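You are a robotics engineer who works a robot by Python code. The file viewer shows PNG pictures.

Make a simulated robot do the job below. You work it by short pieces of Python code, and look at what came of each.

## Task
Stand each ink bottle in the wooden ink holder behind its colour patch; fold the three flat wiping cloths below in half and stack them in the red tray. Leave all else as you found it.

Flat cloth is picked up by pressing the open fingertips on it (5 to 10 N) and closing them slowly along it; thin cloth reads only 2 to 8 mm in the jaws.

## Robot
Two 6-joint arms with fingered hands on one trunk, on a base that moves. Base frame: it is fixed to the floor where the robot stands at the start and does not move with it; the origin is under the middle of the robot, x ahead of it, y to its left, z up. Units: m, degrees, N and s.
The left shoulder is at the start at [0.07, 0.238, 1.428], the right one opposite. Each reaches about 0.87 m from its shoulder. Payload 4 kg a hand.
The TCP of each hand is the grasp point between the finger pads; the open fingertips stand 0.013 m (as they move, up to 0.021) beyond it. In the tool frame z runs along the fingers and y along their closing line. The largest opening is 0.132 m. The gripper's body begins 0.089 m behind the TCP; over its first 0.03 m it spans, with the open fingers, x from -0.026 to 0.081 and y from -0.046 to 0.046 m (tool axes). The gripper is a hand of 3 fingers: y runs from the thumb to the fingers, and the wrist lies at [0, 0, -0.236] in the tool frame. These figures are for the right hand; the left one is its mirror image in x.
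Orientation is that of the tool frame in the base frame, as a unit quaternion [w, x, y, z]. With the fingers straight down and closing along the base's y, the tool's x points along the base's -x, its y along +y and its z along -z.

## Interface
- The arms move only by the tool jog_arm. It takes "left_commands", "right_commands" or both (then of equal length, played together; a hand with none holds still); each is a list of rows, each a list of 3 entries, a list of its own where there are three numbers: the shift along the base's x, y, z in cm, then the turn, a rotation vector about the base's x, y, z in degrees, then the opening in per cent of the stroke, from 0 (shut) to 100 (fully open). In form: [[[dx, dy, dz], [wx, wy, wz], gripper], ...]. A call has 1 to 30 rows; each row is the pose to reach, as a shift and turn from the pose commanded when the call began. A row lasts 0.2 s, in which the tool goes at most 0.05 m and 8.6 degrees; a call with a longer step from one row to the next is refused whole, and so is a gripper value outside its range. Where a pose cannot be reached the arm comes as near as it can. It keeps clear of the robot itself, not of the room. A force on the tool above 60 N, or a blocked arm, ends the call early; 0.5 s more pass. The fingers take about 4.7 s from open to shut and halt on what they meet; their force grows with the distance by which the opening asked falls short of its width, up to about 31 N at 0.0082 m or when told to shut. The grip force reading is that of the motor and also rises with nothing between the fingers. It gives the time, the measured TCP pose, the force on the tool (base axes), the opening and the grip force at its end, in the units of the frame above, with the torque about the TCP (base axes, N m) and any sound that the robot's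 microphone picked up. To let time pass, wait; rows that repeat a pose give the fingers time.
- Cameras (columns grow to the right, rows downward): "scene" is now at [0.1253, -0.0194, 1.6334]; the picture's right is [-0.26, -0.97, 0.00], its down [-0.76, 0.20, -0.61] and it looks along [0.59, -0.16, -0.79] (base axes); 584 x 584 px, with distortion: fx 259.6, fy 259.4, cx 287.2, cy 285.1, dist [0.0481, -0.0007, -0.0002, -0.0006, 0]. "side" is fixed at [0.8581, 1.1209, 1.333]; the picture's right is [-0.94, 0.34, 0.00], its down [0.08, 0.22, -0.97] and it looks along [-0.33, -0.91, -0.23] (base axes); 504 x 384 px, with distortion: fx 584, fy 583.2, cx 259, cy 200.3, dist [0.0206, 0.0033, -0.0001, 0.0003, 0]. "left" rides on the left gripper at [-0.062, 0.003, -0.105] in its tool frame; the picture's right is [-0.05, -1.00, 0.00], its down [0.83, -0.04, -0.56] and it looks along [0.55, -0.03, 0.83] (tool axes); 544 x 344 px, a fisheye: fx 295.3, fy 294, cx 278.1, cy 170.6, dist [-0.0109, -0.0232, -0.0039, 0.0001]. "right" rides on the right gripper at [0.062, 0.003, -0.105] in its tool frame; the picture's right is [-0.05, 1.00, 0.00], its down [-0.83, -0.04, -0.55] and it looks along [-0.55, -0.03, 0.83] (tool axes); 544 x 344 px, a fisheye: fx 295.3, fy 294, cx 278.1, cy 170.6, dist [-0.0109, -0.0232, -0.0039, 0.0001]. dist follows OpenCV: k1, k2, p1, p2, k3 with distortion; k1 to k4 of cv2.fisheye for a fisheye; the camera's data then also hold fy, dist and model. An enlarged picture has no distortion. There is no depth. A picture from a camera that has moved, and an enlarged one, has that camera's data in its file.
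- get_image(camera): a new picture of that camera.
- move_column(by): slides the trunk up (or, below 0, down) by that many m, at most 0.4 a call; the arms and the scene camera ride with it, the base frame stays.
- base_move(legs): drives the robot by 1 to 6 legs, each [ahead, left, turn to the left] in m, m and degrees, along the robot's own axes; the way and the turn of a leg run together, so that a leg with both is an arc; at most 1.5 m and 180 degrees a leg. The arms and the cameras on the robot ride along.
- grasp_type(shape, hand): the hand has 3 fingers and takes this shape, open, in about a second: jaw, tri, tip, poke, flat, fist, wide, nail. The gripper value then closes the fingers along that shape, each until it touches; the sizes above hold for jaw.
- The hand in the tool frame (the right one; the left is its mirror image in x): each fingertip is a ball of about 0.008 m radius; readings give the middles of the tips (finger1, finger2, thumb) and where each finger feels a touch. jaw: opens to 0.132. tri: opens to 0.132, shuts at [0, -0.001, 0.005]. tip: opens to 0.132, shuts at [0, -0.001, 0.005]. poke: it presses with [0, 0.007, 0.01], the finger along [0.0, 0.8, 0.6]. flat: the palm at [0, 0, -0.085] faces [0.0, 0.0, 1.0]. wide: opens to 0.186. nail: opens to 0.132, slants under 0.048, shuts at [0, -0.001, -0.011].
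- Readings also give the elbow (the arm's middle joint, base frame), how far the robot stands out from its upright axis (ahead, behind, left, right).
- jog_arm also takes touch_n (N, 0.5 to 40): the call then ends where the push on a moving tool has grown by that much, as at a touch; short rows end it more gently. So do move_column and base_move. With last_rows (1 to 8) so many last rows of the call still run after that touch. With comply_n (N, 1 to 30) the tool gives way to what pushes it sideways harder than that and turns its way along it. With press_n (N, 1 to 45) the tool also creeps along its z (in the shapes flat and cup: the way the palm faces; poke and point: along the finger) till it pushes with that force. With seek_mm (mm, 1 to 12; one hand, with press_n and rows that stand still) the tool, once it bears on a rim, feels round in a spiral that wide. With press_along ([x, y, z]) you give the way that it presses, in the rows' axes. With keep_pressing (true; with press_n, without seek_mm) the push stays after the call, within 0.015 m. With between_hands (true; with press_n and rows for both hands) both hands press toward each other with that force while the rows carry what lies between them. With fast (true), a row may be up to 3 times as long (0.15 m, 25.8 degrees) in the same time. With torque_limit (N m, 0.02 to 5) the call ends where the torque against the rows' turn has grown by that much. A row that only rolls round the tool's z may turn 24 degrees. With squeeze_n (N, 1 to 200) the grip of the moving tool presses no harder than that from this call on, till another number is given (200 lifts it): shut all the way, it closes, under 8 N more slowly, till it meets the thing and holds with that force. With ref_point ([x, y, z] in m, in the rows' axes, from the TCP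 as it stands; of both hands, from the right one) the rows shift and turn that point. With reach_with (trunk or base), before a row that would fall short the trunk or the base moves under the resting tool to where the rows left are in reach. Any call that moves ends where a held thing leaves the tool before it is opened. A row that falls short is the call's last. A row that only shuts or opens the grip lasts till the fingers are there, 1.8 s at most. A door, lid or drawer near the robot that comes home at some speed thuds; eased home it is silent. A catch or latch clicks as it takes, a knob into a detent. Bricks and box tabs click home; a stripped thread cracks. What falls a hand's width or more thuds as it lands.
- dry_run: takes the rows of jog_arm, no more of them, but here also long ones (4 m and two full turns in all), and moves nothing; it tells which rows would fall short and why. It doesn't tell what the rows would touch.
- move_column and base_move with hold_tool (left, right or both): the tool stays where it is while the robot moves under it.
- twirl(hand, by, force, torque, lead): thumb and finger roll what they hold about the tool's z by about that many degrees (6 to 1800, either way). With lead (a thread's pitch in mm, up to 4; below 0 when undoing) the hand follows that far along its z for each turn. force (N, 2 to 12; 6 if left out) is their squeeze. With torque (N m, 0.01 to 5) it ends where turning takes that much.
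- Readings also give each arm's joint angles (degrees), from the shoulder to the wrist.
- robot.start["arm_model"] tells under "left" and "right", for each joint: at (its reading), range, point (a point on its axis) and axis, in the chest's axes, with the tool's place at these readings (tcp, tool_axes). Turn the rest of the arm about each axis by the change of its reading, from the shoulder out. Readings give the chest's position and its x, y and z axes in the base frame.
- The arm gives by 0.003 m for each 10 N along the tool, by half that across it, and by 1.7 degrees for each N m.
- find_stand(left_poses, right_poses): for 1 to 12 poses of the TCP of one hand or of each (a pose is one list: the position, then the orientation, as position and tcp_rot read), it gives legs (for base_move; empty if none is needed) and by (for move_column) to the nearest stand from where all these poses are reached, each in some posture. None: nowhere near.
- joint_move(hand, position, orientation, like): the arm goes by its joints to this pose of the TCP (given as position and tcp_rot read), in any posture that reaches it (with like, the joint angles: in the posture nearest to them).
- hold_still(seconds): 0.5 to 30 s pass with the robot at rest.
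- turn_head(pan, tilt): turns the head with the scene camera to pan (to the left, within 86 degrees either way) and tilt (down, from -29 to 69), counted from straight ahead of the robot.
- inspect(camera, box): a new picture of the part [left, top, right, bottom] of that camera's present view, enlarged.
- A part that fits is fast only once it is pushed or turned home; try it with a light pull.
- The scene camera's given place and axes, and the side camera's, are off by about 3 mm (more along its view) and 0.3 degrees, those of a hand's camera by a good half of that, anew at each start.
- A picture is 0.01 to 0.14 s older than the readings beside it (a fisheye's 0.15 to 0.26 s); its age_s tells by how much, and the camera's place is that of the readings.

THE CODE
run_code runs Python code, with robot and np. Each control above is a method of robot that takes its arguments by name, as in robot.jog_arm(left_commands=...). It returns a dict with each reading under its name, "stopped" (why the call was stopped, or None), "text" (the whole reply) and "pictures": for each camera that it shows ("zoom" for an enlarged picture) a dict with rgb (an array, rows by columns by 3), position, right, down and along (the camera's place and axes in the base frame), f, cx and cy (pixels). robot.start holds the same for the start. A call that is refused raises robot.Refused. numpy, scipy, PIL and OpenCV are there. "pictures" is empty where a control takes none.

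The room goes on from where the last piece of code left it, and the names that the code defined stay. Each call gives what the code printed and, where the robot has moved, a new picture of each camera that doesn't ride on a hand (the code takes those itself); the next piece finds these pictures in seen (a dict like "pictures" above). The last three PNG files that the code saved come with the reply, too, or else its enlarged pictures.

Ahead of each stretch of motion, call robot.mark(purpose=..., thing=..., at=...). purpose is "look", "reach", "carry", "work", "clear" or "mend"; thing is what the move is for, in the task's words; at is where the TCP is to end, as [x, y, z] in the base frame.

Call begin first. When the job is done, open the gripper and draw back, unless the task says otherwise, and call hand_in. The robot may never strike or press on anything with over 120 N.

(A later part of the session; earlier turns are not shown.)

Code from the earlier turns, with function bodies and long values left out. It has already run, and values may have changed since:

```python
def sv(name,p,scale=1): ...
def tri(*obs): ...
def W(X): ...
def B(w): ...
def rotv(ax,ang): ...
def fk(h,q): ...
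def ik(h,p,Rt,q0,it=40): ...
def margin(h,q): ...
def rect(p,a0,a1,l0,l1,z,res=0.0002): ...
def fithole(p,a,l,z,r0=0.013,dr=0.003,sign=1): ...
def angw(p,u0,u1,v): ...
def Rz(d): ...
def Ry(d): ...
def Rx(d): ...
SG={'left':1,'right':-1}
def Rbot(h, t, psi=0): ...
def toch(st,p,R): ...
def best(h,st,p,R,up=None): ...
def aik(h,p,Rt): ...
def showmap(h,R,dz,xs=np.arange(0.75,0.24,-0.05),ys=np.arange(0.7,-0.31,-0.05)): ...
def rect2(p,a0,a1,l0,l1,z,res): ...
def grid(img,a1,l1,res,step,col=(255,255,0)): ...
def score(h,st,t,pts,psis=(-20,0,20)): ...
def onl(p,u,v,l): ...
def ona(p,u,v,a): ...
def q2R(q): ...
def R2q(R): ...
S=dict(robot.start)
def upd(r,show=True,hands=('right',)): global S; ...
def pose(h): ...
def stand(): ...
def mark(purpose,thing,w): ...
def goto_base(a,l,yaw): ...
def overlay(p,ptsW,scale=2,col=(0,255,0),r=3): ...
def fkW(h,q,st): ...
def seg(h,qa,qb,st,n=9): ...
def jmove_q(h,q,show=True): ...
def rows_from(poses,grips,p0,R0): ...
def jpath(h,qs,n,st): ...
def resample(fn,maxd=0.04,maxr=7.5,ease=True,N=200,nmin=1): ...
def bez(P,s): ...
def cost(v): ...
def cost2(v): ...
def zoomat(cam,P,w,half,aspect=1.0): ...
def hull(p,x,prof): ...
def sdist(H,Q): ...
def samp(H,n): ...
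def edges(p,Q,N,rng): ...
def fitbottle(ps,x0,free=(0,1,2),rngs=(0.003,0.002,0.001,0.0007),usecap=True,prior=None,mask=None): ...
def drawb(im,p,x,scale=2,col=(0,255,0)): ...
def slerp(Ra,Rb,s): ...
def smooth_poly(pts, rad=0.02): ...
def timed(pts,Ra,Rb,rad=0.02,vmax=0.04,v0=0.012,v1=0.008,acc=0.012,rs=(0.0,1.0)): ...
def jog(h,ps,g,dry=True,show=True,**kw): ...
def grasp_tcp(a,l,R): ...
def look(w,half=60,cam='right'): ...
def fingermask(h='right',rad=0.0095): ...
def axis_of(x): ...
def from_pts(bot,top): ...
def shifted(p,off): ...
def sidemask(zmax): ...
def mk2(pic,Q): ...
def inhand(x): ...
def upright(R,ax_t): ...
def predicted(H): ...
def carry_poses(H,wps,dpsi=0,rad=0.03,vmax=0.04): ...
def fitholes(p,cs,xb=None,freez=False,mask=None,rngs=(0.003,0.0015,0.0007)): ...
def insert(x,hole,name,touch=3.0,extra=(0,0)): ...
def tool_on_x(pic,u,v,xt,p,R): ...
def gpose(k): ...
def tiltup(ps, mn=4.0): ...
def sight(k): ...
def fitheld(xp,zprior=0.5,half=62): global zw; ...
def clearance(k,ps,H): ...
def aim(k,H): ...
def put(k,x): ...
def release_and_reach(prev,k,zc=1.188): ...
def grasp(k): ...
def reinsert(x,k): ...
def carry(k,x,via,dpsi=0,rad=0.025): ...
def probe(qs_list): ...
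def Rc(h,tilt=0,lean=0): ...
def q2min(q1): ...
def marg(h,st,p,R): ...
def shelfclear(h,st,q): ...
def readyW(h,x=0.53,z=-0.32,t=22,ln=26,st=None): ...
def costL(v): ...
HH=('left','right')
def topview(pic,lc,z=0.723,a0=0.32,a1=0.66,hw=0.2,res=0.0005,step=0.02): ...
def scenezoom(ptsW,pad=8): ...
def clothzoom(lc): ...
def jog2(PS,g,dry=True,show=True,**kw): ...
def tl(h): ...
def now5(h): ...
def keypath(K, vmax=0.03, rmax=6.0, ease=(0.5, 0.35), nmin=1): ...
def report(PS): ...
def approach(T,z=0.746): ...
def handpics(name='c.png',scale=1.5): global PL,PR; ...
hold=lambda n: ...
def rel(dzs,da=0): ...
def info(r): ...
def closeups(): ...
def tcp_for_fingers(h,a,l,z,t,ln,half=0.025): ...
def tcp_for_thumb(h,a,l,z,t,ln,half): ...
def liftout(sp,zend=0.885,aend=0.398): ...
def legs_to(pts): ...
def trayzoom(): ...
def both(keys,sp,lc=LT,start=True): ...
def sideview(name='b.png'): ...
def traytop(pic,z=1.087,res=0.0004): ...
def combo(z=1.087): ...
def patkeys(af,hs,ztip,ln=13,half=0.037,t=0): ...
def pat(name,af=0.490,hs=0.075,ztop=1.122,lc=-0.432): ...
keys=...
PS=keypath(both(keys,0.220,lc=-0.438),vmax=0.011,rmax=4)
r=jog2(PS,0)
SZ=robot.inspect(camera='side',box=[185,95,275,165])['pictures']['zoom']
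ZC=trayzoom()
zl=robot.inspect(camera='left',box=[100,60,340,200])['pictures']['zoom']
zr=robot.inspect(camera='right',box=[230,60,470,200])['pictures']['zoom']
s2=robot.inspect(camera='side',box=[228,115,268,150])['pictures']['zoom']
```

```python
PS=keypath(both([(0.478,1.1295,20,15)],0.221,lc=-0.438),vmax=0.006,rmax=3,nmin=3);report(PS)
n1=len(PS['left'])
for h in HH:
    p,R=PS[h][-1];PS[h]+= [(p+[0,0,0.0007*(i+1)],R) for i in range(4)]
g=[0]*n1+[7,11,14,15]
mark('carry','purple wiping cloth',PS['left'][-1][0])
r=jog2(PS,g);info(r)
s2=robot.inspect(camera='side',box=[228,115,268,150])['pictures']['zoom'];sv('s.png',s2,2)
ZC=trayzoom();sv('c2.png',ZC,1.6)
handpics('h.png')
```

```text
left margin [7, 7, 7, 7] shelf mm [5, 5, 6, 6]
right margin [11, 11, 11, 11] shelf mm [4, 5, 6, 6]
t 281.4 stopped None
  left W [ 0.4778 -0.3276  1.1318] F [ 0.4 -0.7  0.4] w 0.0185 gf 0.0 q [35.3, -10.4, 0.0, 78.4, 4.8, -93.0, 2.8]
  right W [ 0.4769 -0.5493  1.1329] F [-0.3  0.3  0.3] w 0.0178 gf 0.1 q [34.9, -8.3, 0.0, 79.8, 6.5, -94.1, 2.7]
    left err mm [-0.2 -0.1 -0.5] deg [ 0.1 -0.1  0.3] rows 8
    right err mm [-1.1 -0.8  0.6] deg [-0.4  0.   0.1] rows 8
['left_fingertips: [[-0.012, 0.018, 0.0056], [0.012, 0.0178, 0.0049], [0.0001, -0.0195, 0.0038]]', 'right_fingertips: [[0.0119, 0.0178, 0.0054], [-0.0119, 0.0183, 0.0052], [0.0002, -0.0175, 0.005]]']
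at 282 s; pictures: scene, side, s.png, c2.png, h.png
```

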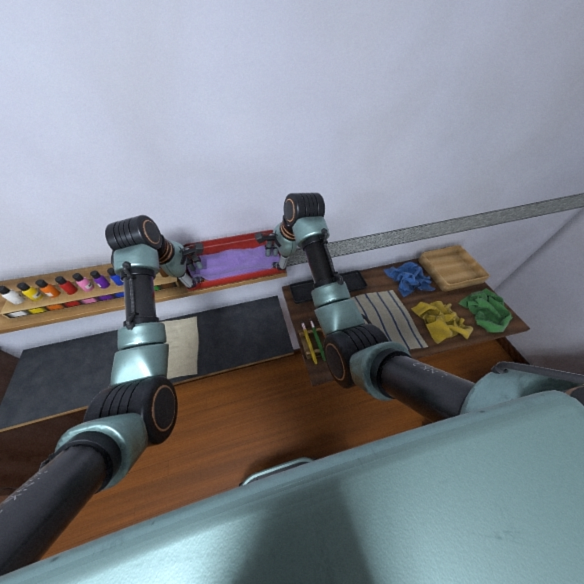

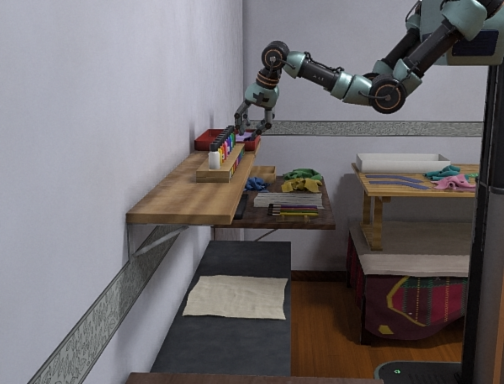

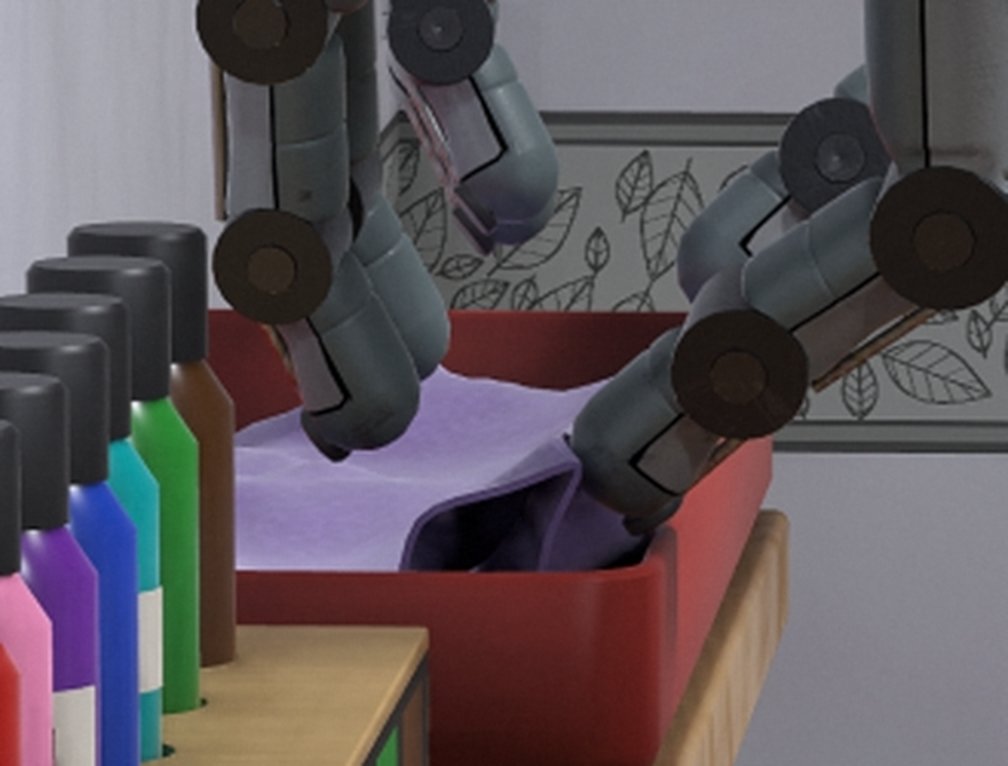

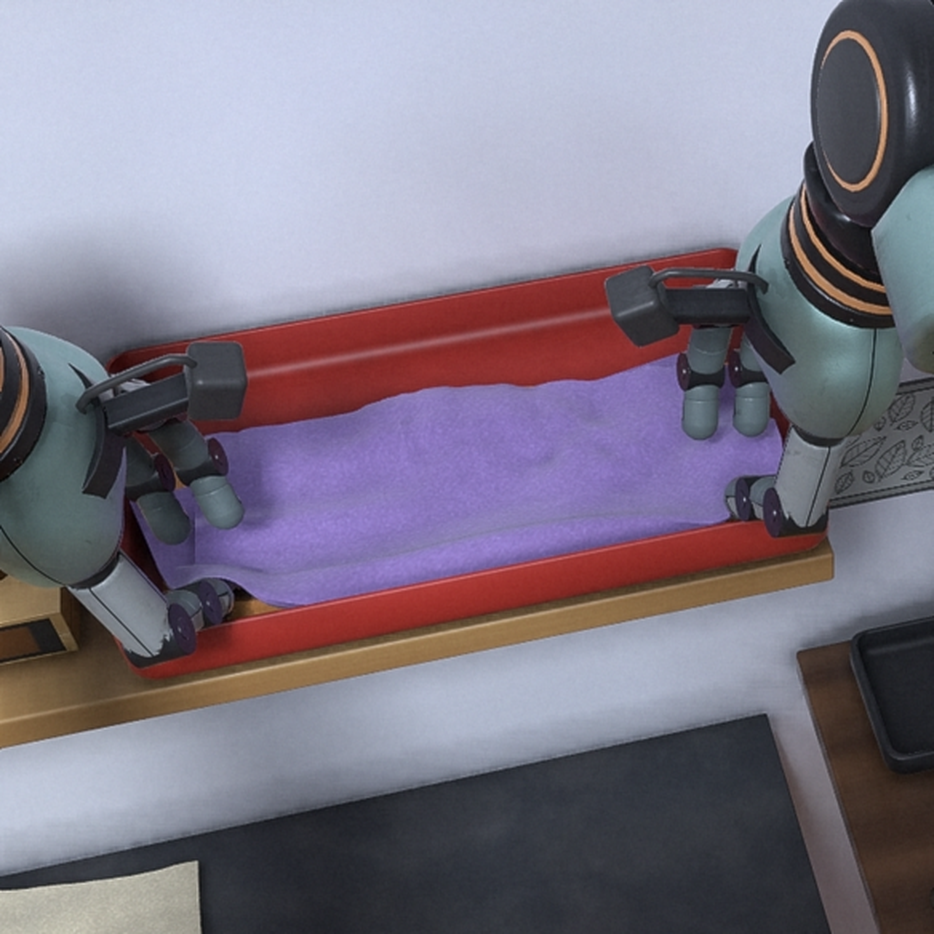

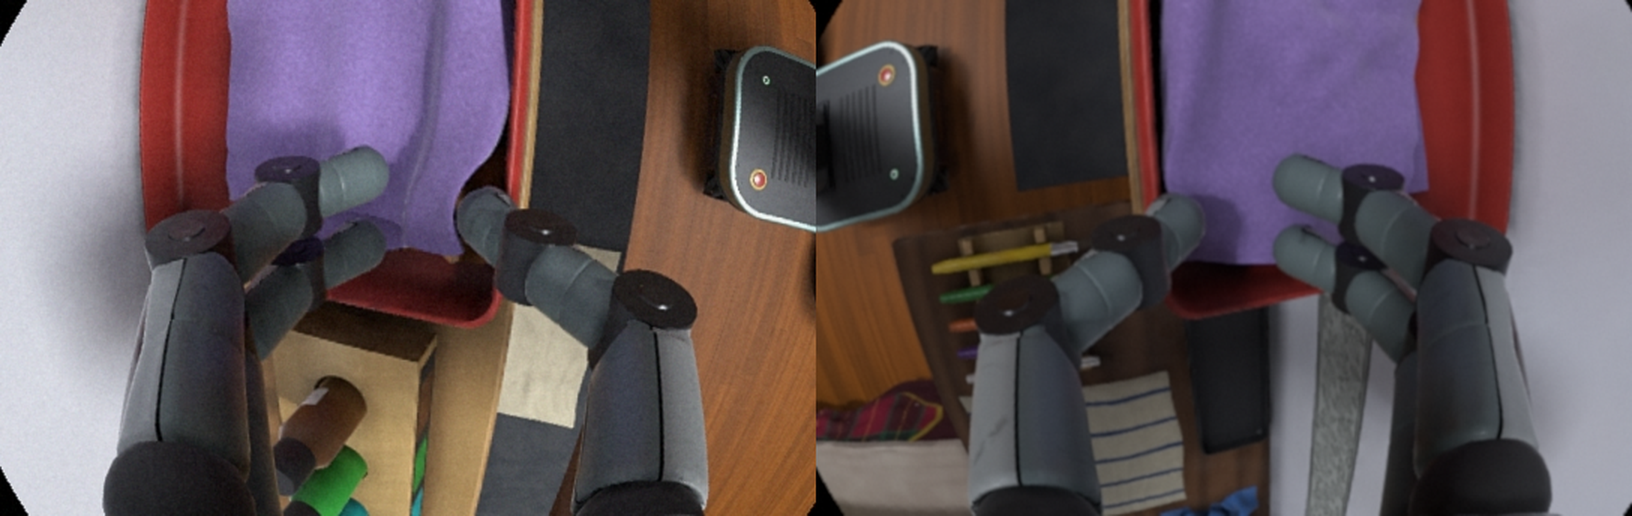

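```python
K={}
for h in HH:
    n=now5(h);p,R=readyW(h)
    K[h]=[n,[n[0]-0.008,n[1],n[2]+0.011,19,17],[n[0]-0.028,n[1]+SG[h]*0.001,1.160,18,20],[0.405,n[1]+SG[h]*0.001,1.168,20,24],[p[0],p[1],p[2],22,26]]
PS=keypath(K,vmax=0.017,rmax=5);report(PS);n=len(PS['left'])
mark('clear','purple wiping cloth',readyW('left')[0])
r=jog2(PS,np.interp(np.arange(n),[1,n-1],[15,34]));info(r)
s2=robot.inspect(camera='side',box=[222,118,268,152])['pictures']['zoom'];sv('s.png',s2,2)
ZC=trayzoom();sv('c2.png',traytop(ZC,1.092),1.3)
handpics('h.png')
```

```text
left margin [8, 9, 10, 9, 8, 7, 6, 7, 7, 7] shelf mm [15, 28, 37, 44, 53, 64, 75, 87, 97, 102]
right margin [12, 14, 14, 12, 11, 11, 10, 10, 8, 7] shelf mm [17, 28, 37, 44, 54, 64, 75, 87, 96, 101]
t 284.0 stopped None
  left W [ 0.353  -0.3184  1.168 ] F [ 0.6 -0.5  0.3] w 0.043 gf 0.1 q [16.5, -5.5, 0.0, 112.8, 21.5, -106.4, 5.6]
  right W [ 0.3548 -0.5424  1.1668] F [-0.5  0.2  0.1] w 0.0422 gf 0.1 q [16.2, -5.6, 0.0, 112.9, 21.3, -105.8, 5.9]
    left err mm [-0.2 -0.1  0.5] deg [0.  0.1 0.1] rows 10
    right err mm [ 0.4 -0.1 -0.7] deg [ 0.2 -0.1 -0.1] rows 10
['left_fingertips: [[-0.0118, 0.0301, 0.006], [0.012, 0.0312, 0.0062], [0.0, -0.0309, 0.0042]]', 'right_fingertips: [[0.0122, 0.0307, 0.005], [-0.0124, 0.03, 0.0064], [0.0, -0.0309, 0.005]]']
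at 284 s; pictures: scene, side, s.png, c2.png, h.png
```

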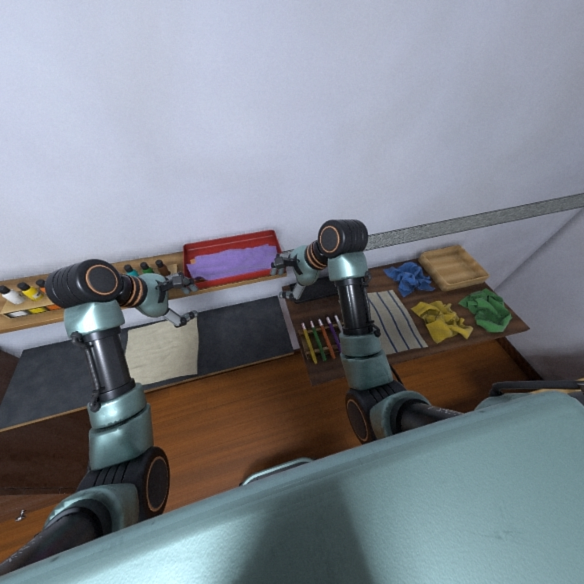

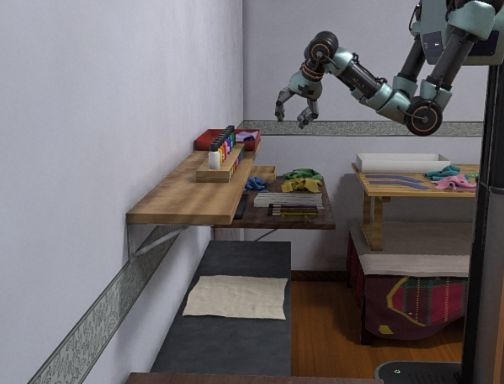

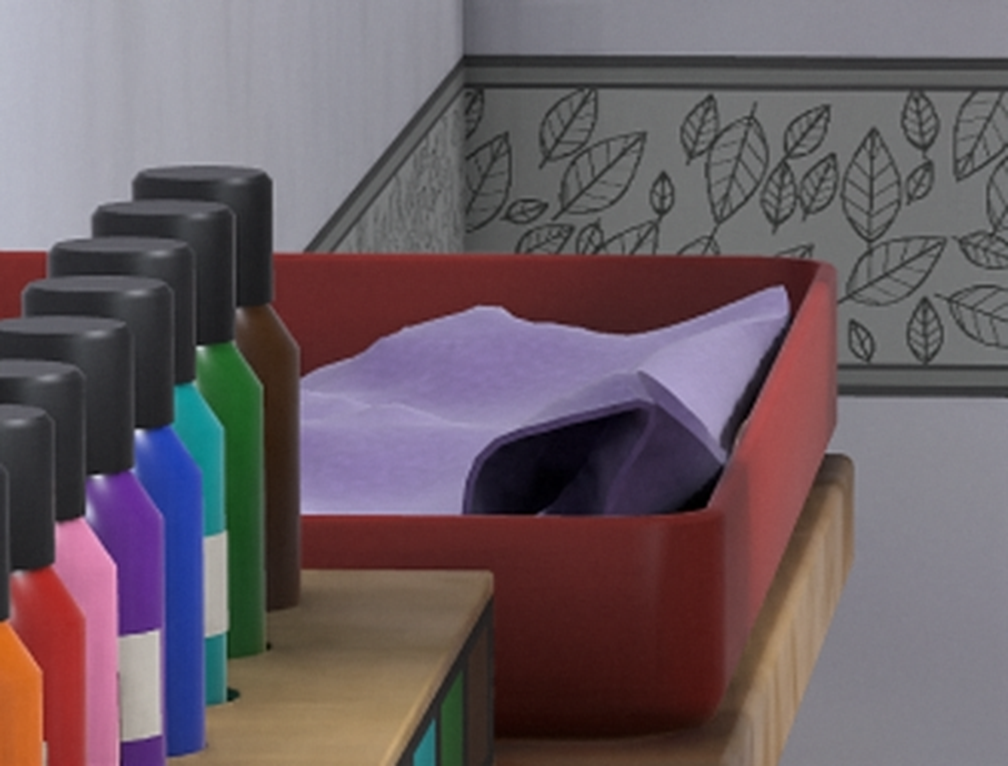

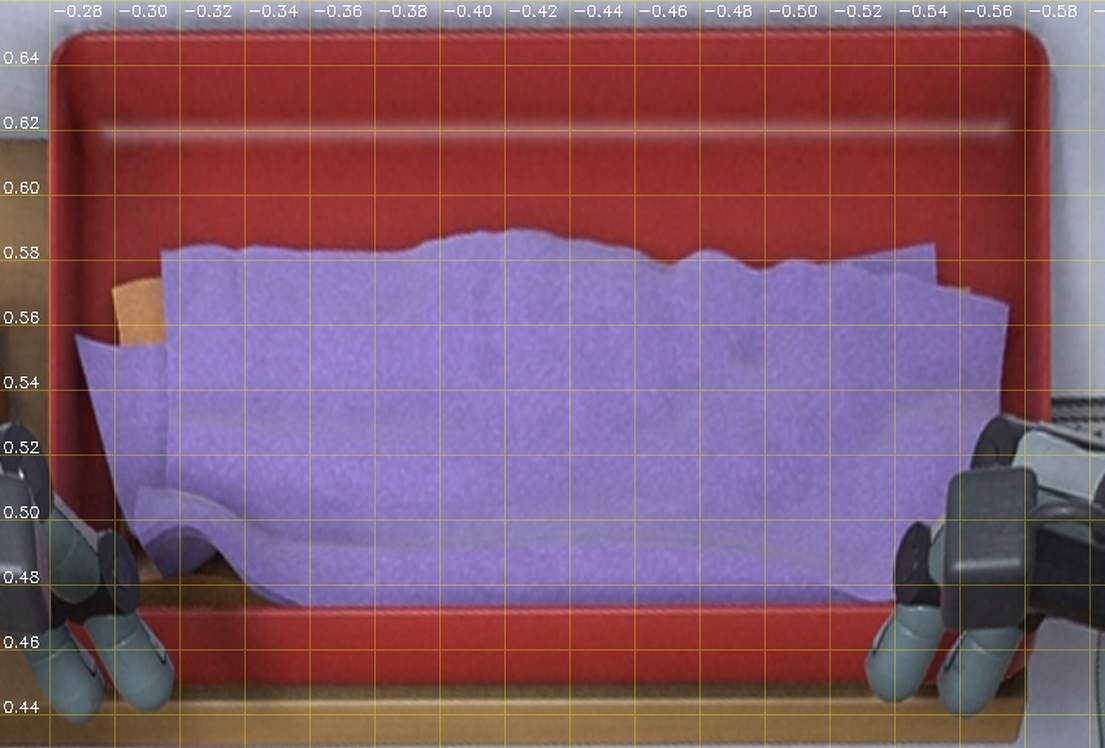

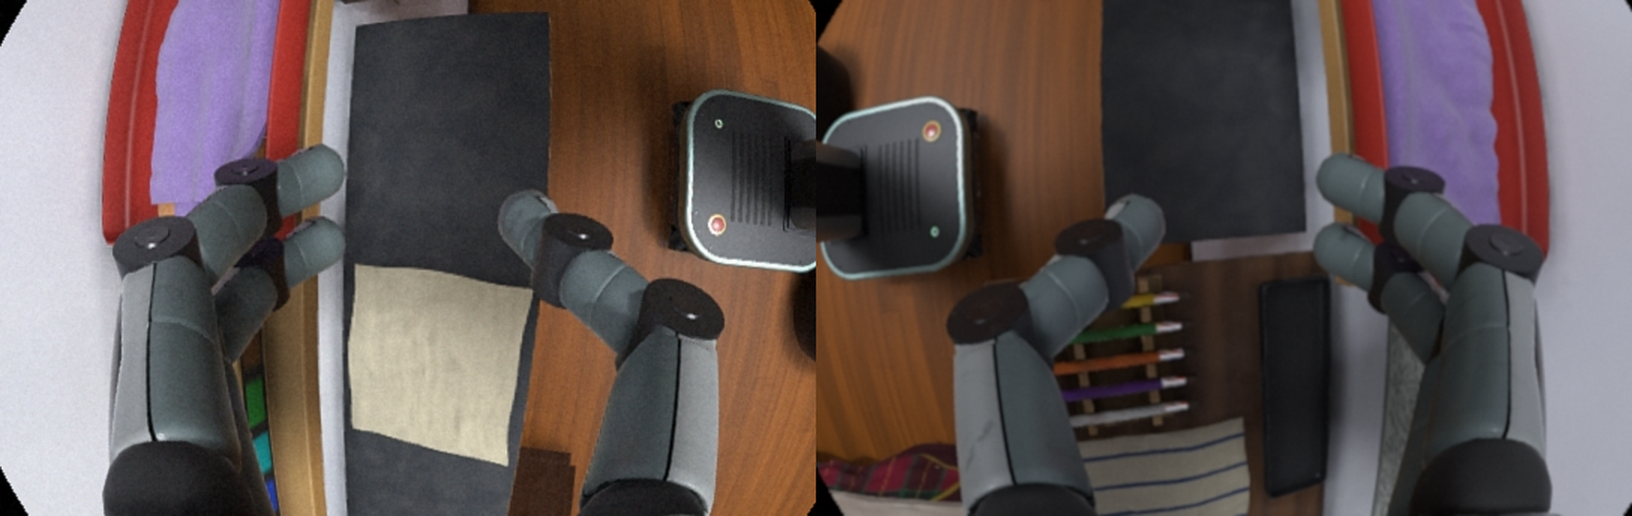

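```python
s0=stand();print(s0)
for a0,l0 in ((s0[0],s0[1]),(-0.153,-0.40),(-0.14,-0.38),(-0.12,-0.35)):
    print(a0,l0)
    for t in (8,12,16,20,24):
        print('   t',t,[round(marg('left',(a0,l0,s0[2],1.4874),np.array([0.569,-0.34,1.098]),Rc('left',t,ln))[0]) for ln in (0,5,10,15)])
z2=scenezoom([[a,l,1.09] for a in (0.50,0.595) for l in (-0.285,-0.37)]);z3=scenezoom([[a,l,1.09] for a in (0.50,0.595) for l in (-0.50,-0.58)])
sv('tz.png',np.hstack([z2['rgb'],z3['rgb']]),1.4)
```

```text
(np.float64(-0.1774418159403607), np.float64(-0.4337098707151904), np.float64(0.33253768903823344), np.float64(1.4875))
-0.1774418159403607 -0.4337098707151904
   t 8 [-99, -99, -99, -99]
   t 12 [-99, -99, -99, -99]
   t 16 [-99, -99, -99, -99]
   t 20 [-99, -2, 1, 2]
   t 24 [9, 11, 13, 13]
-0.153 -0.4
   t 8 [-99, -99, -99, -99]
   t 12 [-99, -99, -99, -99]
   t 16 [-8, 1, 5, 7]
   t 20 [4, 6, 9, 11]
   t 24 [-1, 2, 5, 9]
-0.14 -0.38
   t 8 [-99, -99, -99, -99]
   t 12 [-99, -99, -3, 1]
   t 16 [2, 4, 7, 9]
   t 20 [-3, -1, 3, 6]
   t 24 [-8, -5, -2, 2]
-0.12 -0.35
   t 8 [-99, -99, -99, -3]
   t 12 [-6, 0, 2, 5]
   t 16 [-7, -5, -3, 0]
   t 20 [-13, -11, -8, -4]
   t 24 [-18, -16, -12, -8]
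at 284 s; pictures: tz.png
```

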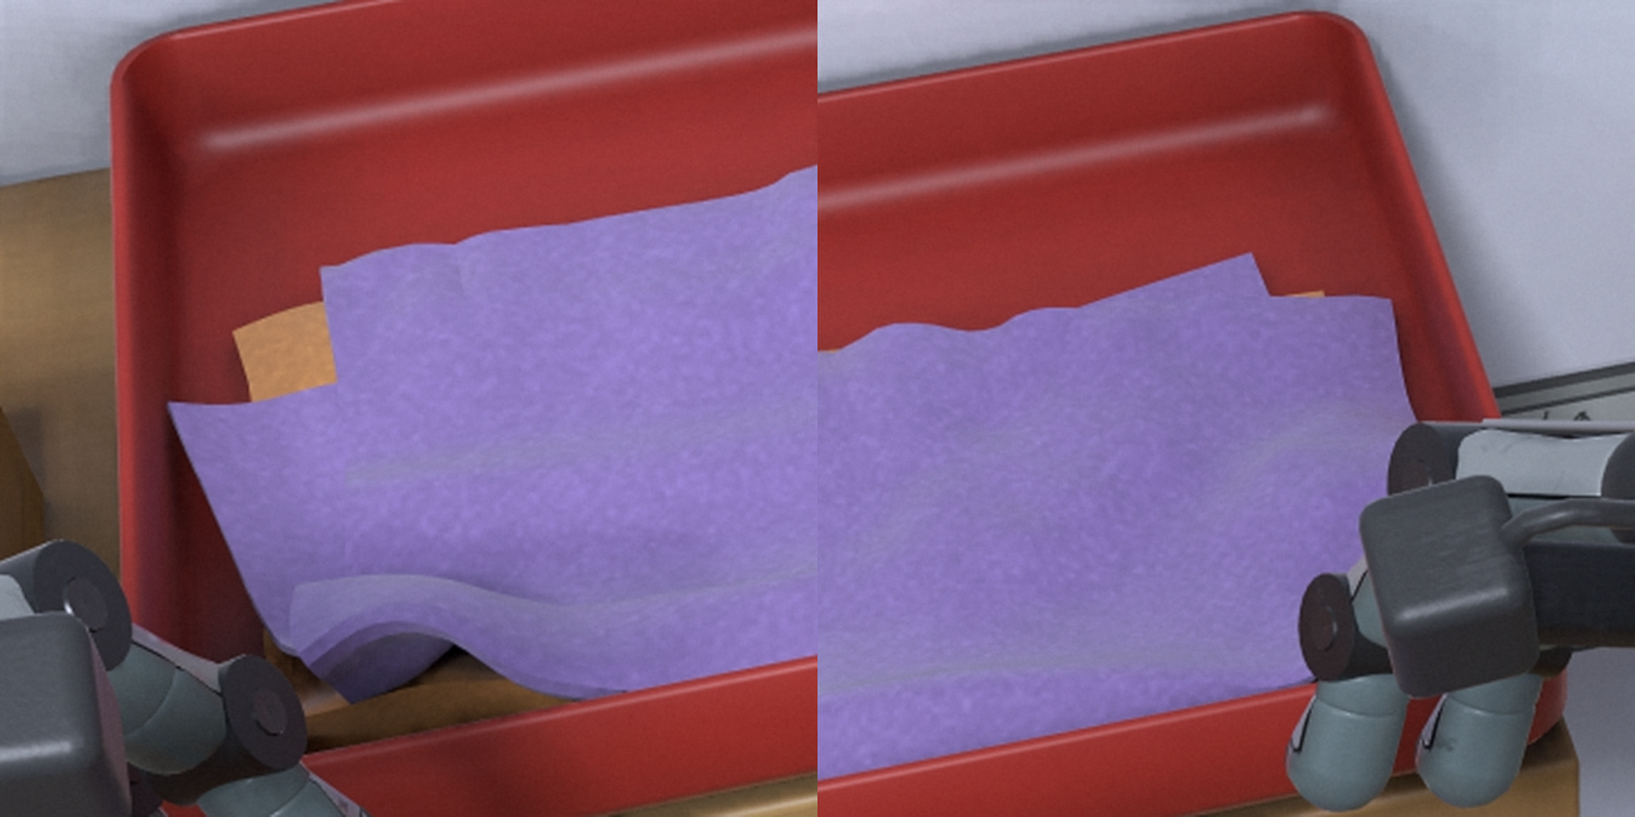

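```python
K={'left':[now5('left'),[0.44,-0.326,1.168,23,23],[0.535,-0.336,1.142,25,18],[0.572,-0.340,1.122,26,16],[0.580,-0.340,1.113,26,16]]}
PS=keypath(K,vmax=0.026,rmax=5);report(PS);n=len(PS['left'])
mark('mend','purple wiping cloth',[0.580,-0.340,1.10])
r=jog2(PS,np.interp(np.arange(n),[-1,n-2],[34,2]));info(r)
ZC=trayzoom();sv('c2.png',traytop(ZC,1.089),1.3)
PL=robot.get_image(camera='left')['pictures']['left'];sv('h.png',PL,2)
s2=robot.inspect(camera='side',box=[190,110,250,155])['pictures']['zoom'];sv('s.png',s2,2)
```

```text
left margin [8, 8, 8, 10, 11, 12, 14, 15, 14, 15, 13] shelf mm [92, 72, 56, 46, 42, 36, 28, 19, 8, -3, -10]
t 286.7 stopped None
  left W [ 0.5806 -0.34    1.1119] F [ 0.7 -0.8  0.2] w 0.0031 gf 0.0 q [54.0, -8.1, 0.0, 39.8, 10.0, -67.1, -0.4]
    left err mm [ 0.6  0.  -1.1] deg [-0.2 -0.  -0.1] rows 11
['left_fingertips: [[-0.0117, 0.0092, 0.005], [0.0123, 0.009, 0.0049], [0.0001, -0.0095, 0.0039]]', 'right_fingertips: [[0.0122, 0.0307, 0.005], [-0.0124, 0.031, 0.0051], [0.0, -0.0309, 0.005]]']
at 287 s; pictures: scene, side, c2.png, h.png, s.png
```

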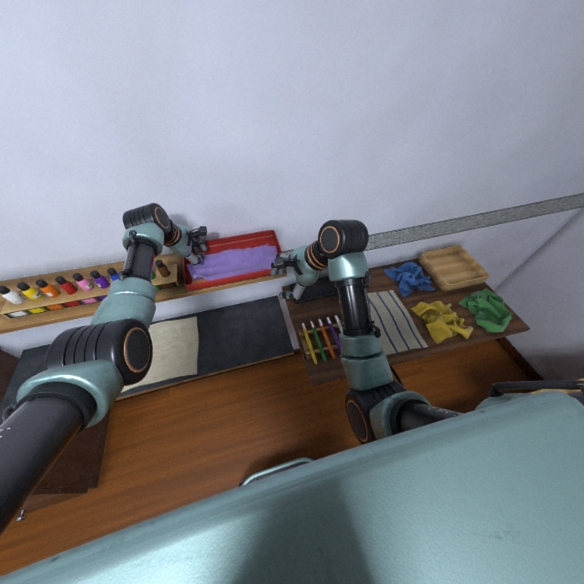

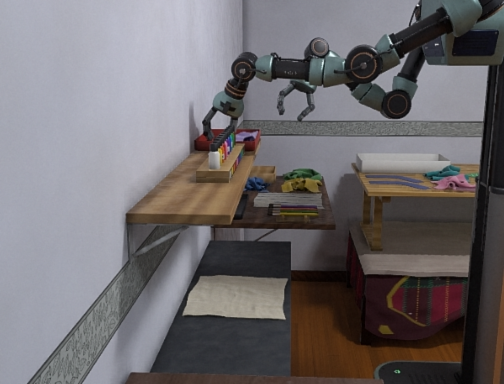

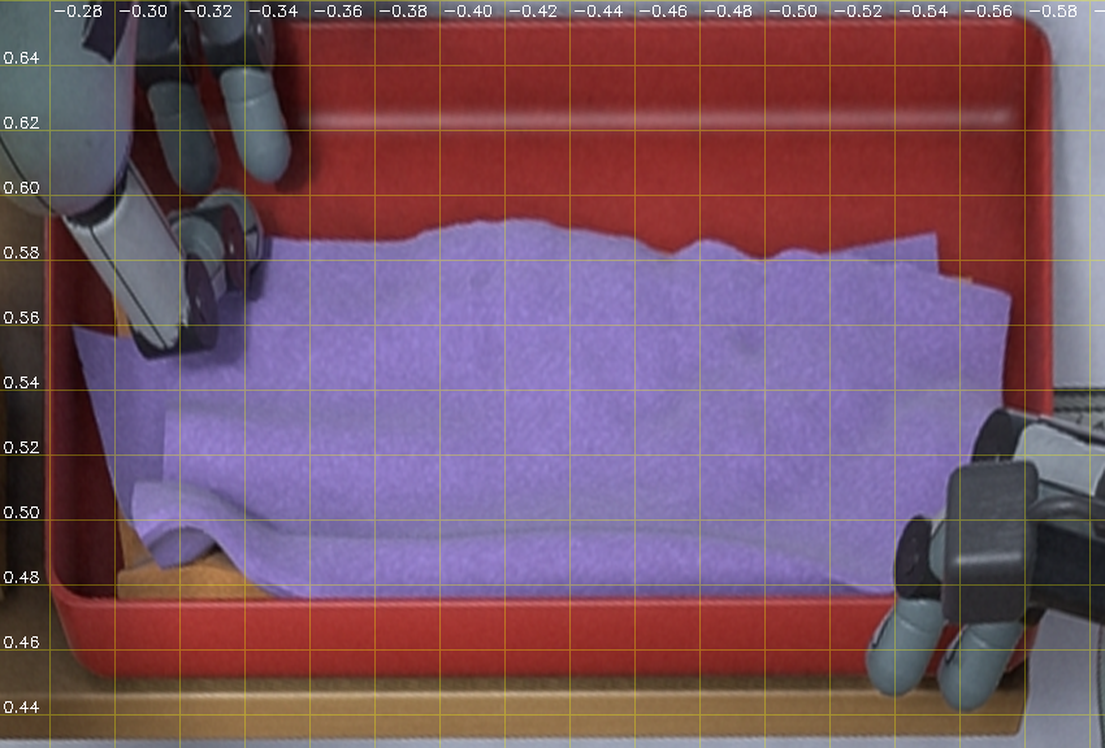

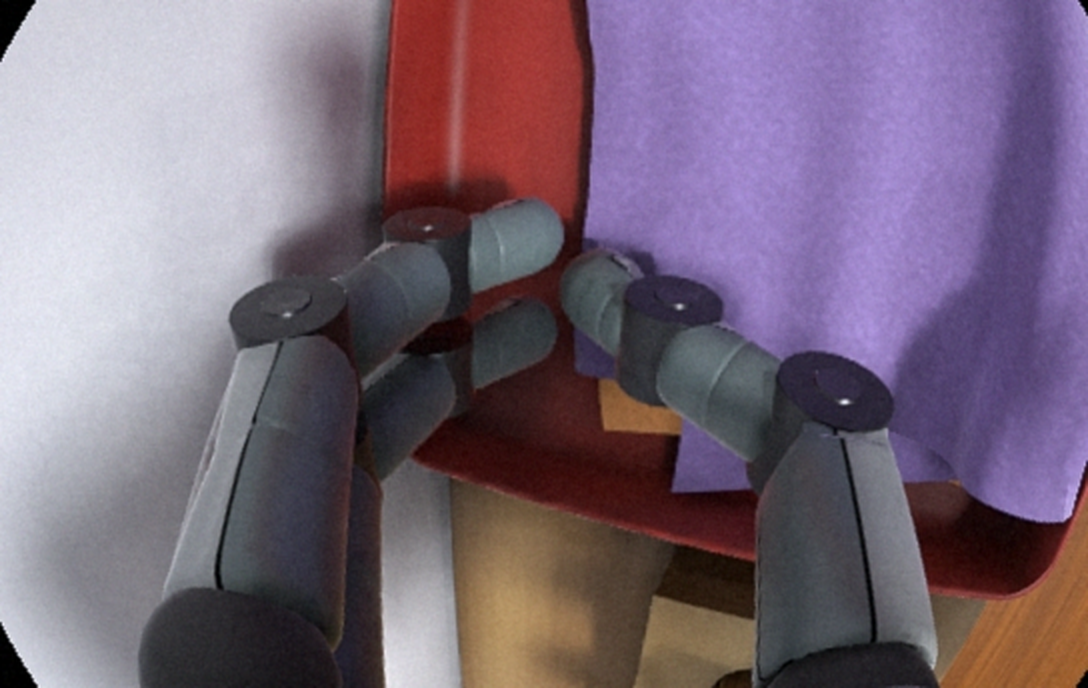

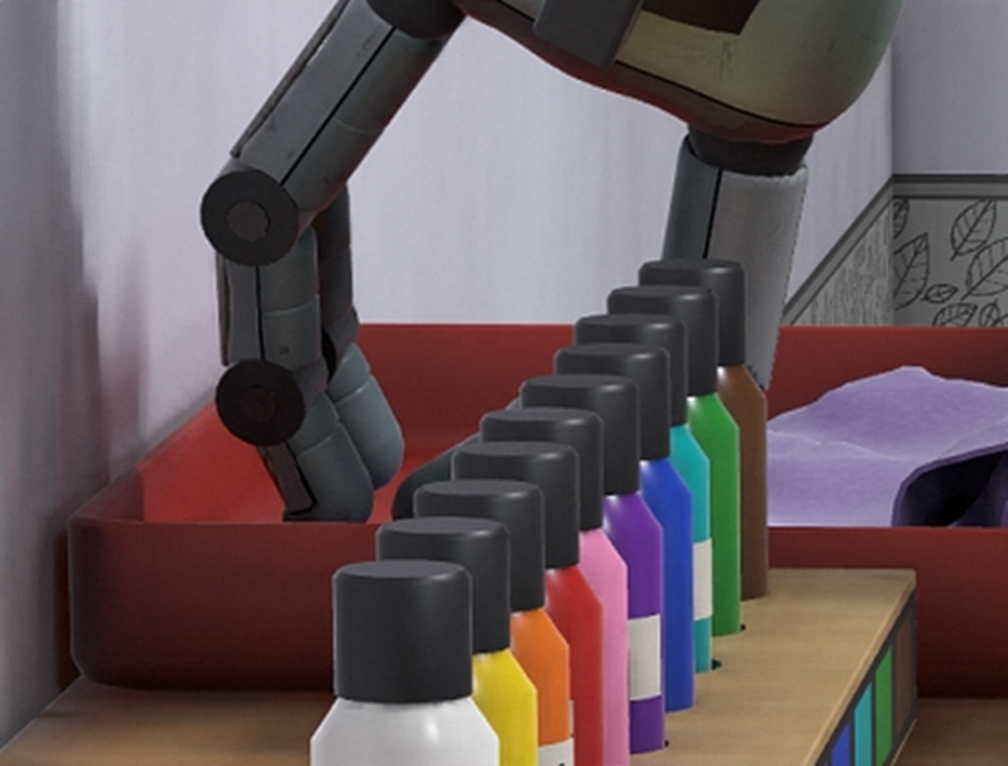

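```python
for nm,s,c in [('top',(576,374),(320,267)),('bottom',(672,492),(168,402)),('orange',(603,430),(233,331))]:
    X,e=tri((PL,s[0]/2,s[1]/2),(z2,c[0]/1.4,c[1]/1.4));print(nm,W(X).round(4),e)
p,R=pose('left');print('thumb centre',p+R@np.array(S['left_fingertips'][2]),'fingers',p+R@np.array(S['left_fingertips'][0]),p+R@np.array(S['left_fingertips'][1]))
```

```text
top [ 0.5852 -0.3156  1.0883] [0.0018, 0.0018]
bottom [ 0.5557 -0.29    1.0913] [0.002, 0.002]
orange [ 0.5785 -0.299   1.0831] [0.0019, 0.0019]
thumb centre [ 0.5737 -0.341   1.1043] fingers [ 0.5895 -0.3526  1.1146] [ 0.5923 -0.3295  1.1085]
at 287 s; pictures: none, as the robot has not moved
```

```python
p,R=pose('left')
PS={'left':[(p+[0.001*min(1,i/2),0,-0.002*(i+1)],R) for i in range(7)]}
r=jog2(PS,2,touch_n=1.5);info(r)
p,R=pose('left')
PS={'left':[(p+np.array([-0.005,0.011,0])*f,R) for f in (0.2,0.45,0.7,0.9,1)]}
r=jog2(PS,2);info(r)
ZC=trayzoom();sv('c2.png',traytop(ZC,1.089),1.3)
PL=robot.get_image(camera='left')['pictures']['left'];sv('h.png',PL,2)
```

```text
t 288.5 stopped stopped in row 7 (left hand): the force on the tool changed by as much as was asked; the commanded pose now lies on the row's line, as far along as the tool got
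  left W [ 0.5823 -0.34    1.1041] F [ 0.1 -0.7  2.3] w 0.0029 gf 0.0 q [54.6, -8.0, 0.0, 37.2, 10.3, -65.2, -0.8]
    left err mm [ 0.7 -0.   6.2] deg [0. 0. 0.] rows 7
['left_fingertips: [[-0.0117, 0.0092, 0.005], [0.0123, 0.009, 0.0049], [0.0001, -0.0095, 0.0039]]', 'right_fingertips: [[0.0122, 0.0307, 0.005], [-0.0124, 0.031, 0.0051], [0.0, -0.0309, 0.005]]']
t 290.0 stopped None
  left W [ 0.5766 -0.3296  1.1045] F [ 1.1 -1.5  2.4] w 0.0029 gf 0.0 q [52.3, -7.1, 0.0, 41.8, 10.9, -67.5, -1.3]
    left err mm [-0.7 -0.6  0.4] deg [0. 0. 0.] rows 5
['left_fingertips: [[-0.0117, 0.0092, 0.005], [0.0123, 0.009, 0.0049], [0.0001, -0.0095, 0.0039]]', 'right_fingertips: [[0.0122, 0.0307, 0.005], [-0.0124, 0.031, 0.0051], [0.0, -0.0309, 0.005]]']
at 290 s; pictures: scene, side, c2.png, h.png
```

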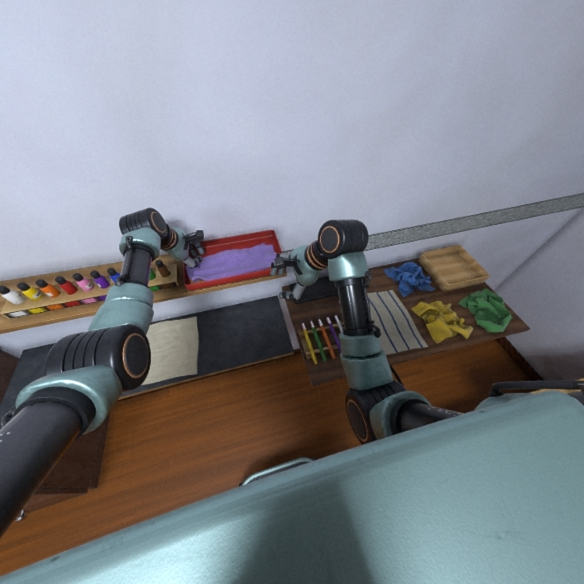

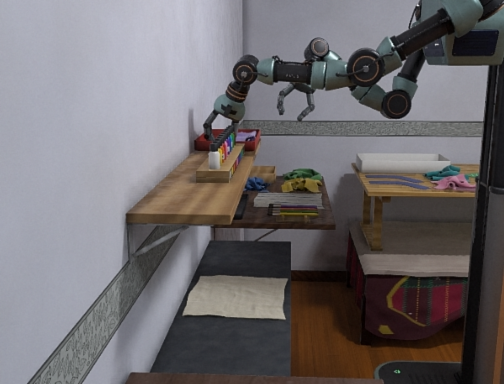

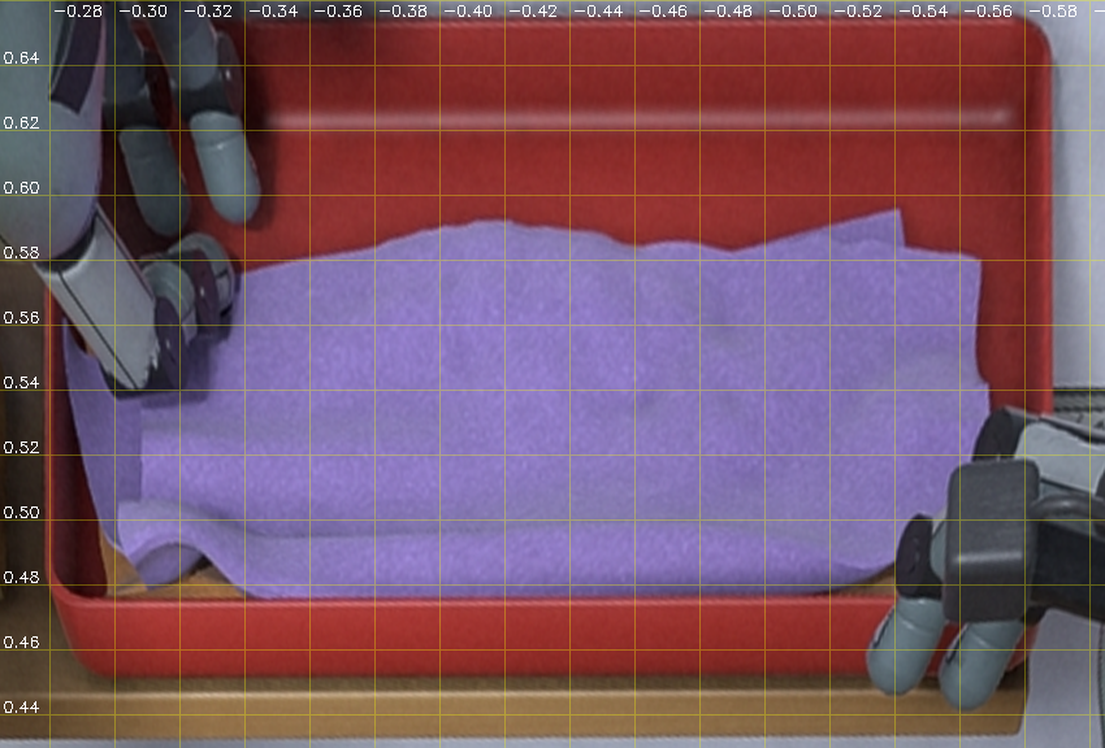

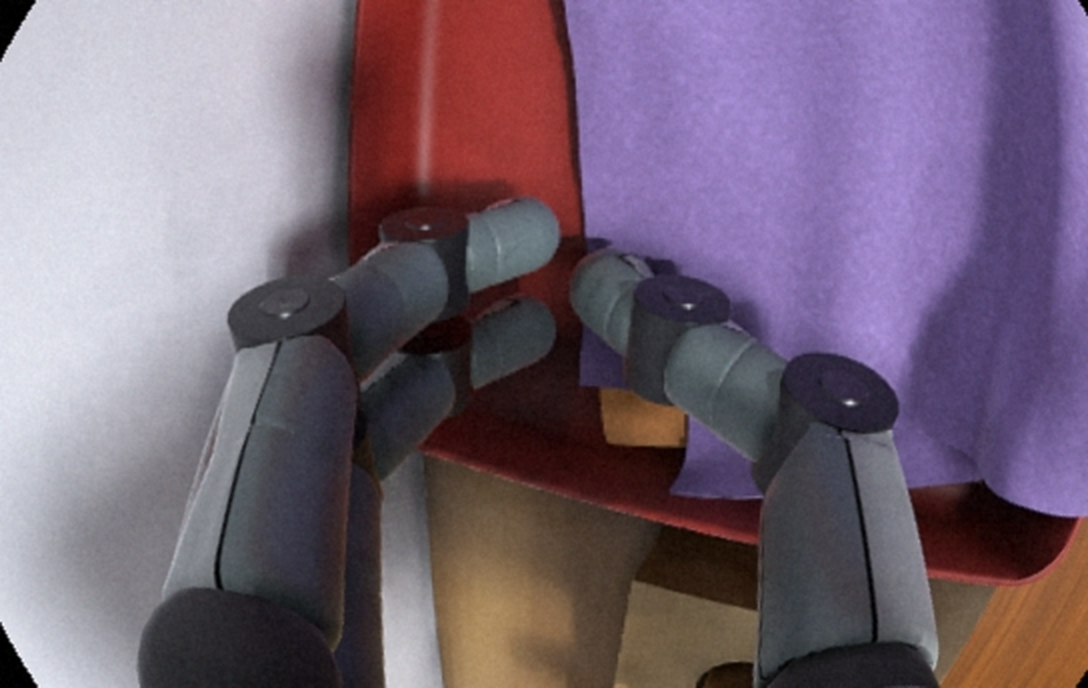

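```python
z3=scenezoom([[a,l,1.087] for a in (0.55,0.61) for l in (-0.49,-0.58)]);sv('tz.png',topview(z3,-0.535,z=1.087,a0=0.54,a1=0.62,hw=0.05,res=0.0001,step=0.01),1)
K={'right':[now5('right'),[0.44,-0.540,1.170,25,20],[0.54,-0.535,1.146,29,10],[0.586,-0.532,1.124,30,4],[0.595,-0.531,1.113,30,4]]}
PS=keypath(K,vmax=0.026,rmax=5);report(PS);n=len(PS['right'])
print([round(marg('right',stand(),np.array([0.597,l,1.10]),Rc('right',t,4))[0]) for l in (-0.53,-0.556) for t in (26,28,30,32)])
```

```text
right margin [7, 6, 5, 6, 6, 6, 7, 7, 9, 10, 11, 11] shelf mm [91, 73, 58, 49, 45, 40, 34, 26, 18, 8, -3, -10]
[-99, 1, 7, 11, -1, 6, 11, 14]
at 290 s; pictures: tz.png
```

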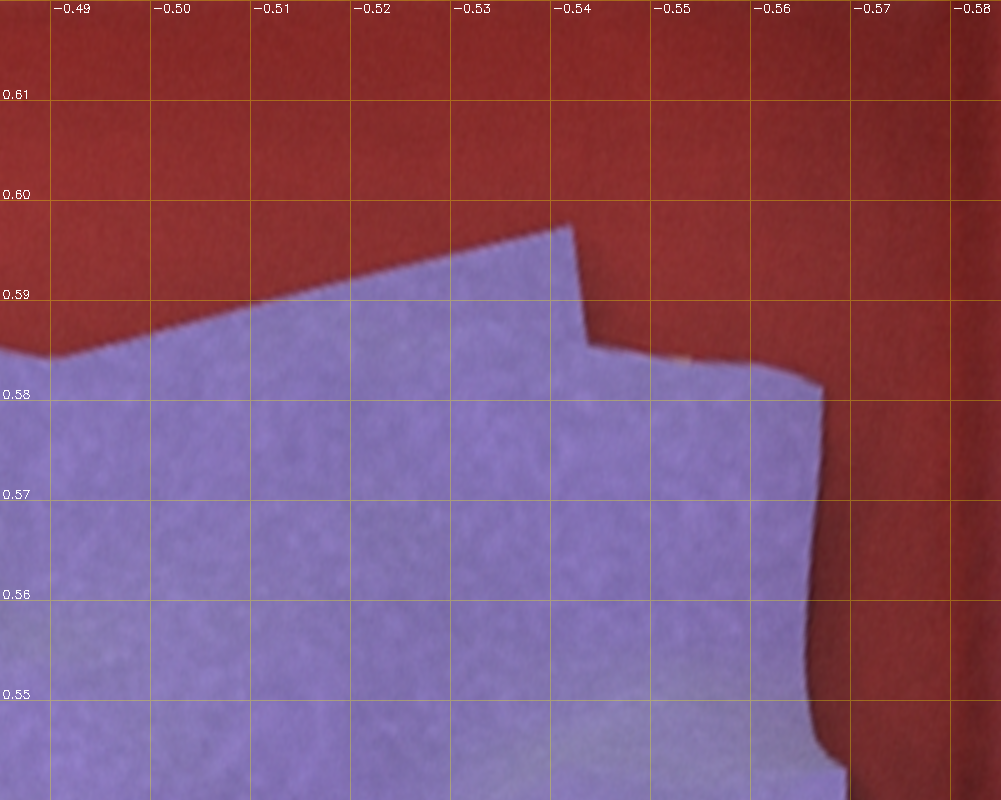

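```python
mark('mend','purple wiping cloth',[0.597,-0.533,1.10])
K={'right':[now5('right'),[0.44,-0.540,1.170,25,20],[0.54,-0.536,1.146,29,10],[0.586,-0.534,1.124,30,4],[0.596,-0.533,1.113,30,4]]}
PS=keypath(K,vmax=0.026,rmax=5);n=len(PS['right'])
r=jog2(PS,np.interp(np.arange(n),[-1,n-2],[34,2]));info(r);print(now5('left'),S['left_wrist_force'])
PR=robot.get_image(camera='right')['pictures']['right'];sv('h.png',PR,2)
zr=robot.inspect(camera='right',box=[190,70,370,190])['pictures']['zoom'];sv('hz.png',zr,2)
ZC=trayzoom();sv('c2.png',traytop(ZC,1.089),1.3)
p,R=pose('right');print('thumb centre',p+R@np.array(S['right_fingertips'][2]),'fingers',p+R@np.array(S['right_fingertips'][0]),p+R@np.array(S['right_fingertips'][1]))
```

```text
t 293.0 stopped None
  right W [ 0.597  -0.5321  1.1131] F [-0.3  0.2 -0.1] w 0.0022 gf 0.0 q [54.1, -11.7, 0.0, 39.2, -7.5, -63.3, 8.4]
    right err mm [1.  0.9 0.1] deg [ 0.1 -0.1 -0. ] rows 12
['left_fingertips: [[-0.0117, 0.0092, 0.005], [0.0123, 0.009, 0.0049], [-0.0008, -0.0112, 0.0038]]', 'right_fingertips: [[0.0123, 0.0085, 0.0041], [-0.0115, 0.0069, 0.0042], [-0.0009, -0.0056, 0.0026]]']
[np.float64(0.5768734813229942), np.float64(-0.3291645584601857), np.float64(1.1044), np.float64(26.02087105653962), np.float64(16.270708127394656)] [0.4, -1.0, 2.2]
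thumb centre [ 0.5935 -0.5328  1.108 ] fingers [ 0.606  -0.5196  1.1146] [ 0.6055 -0.5433  1.1122]
at 293 s; pictures: scene, side, h.png, hz.png, c2.png
```

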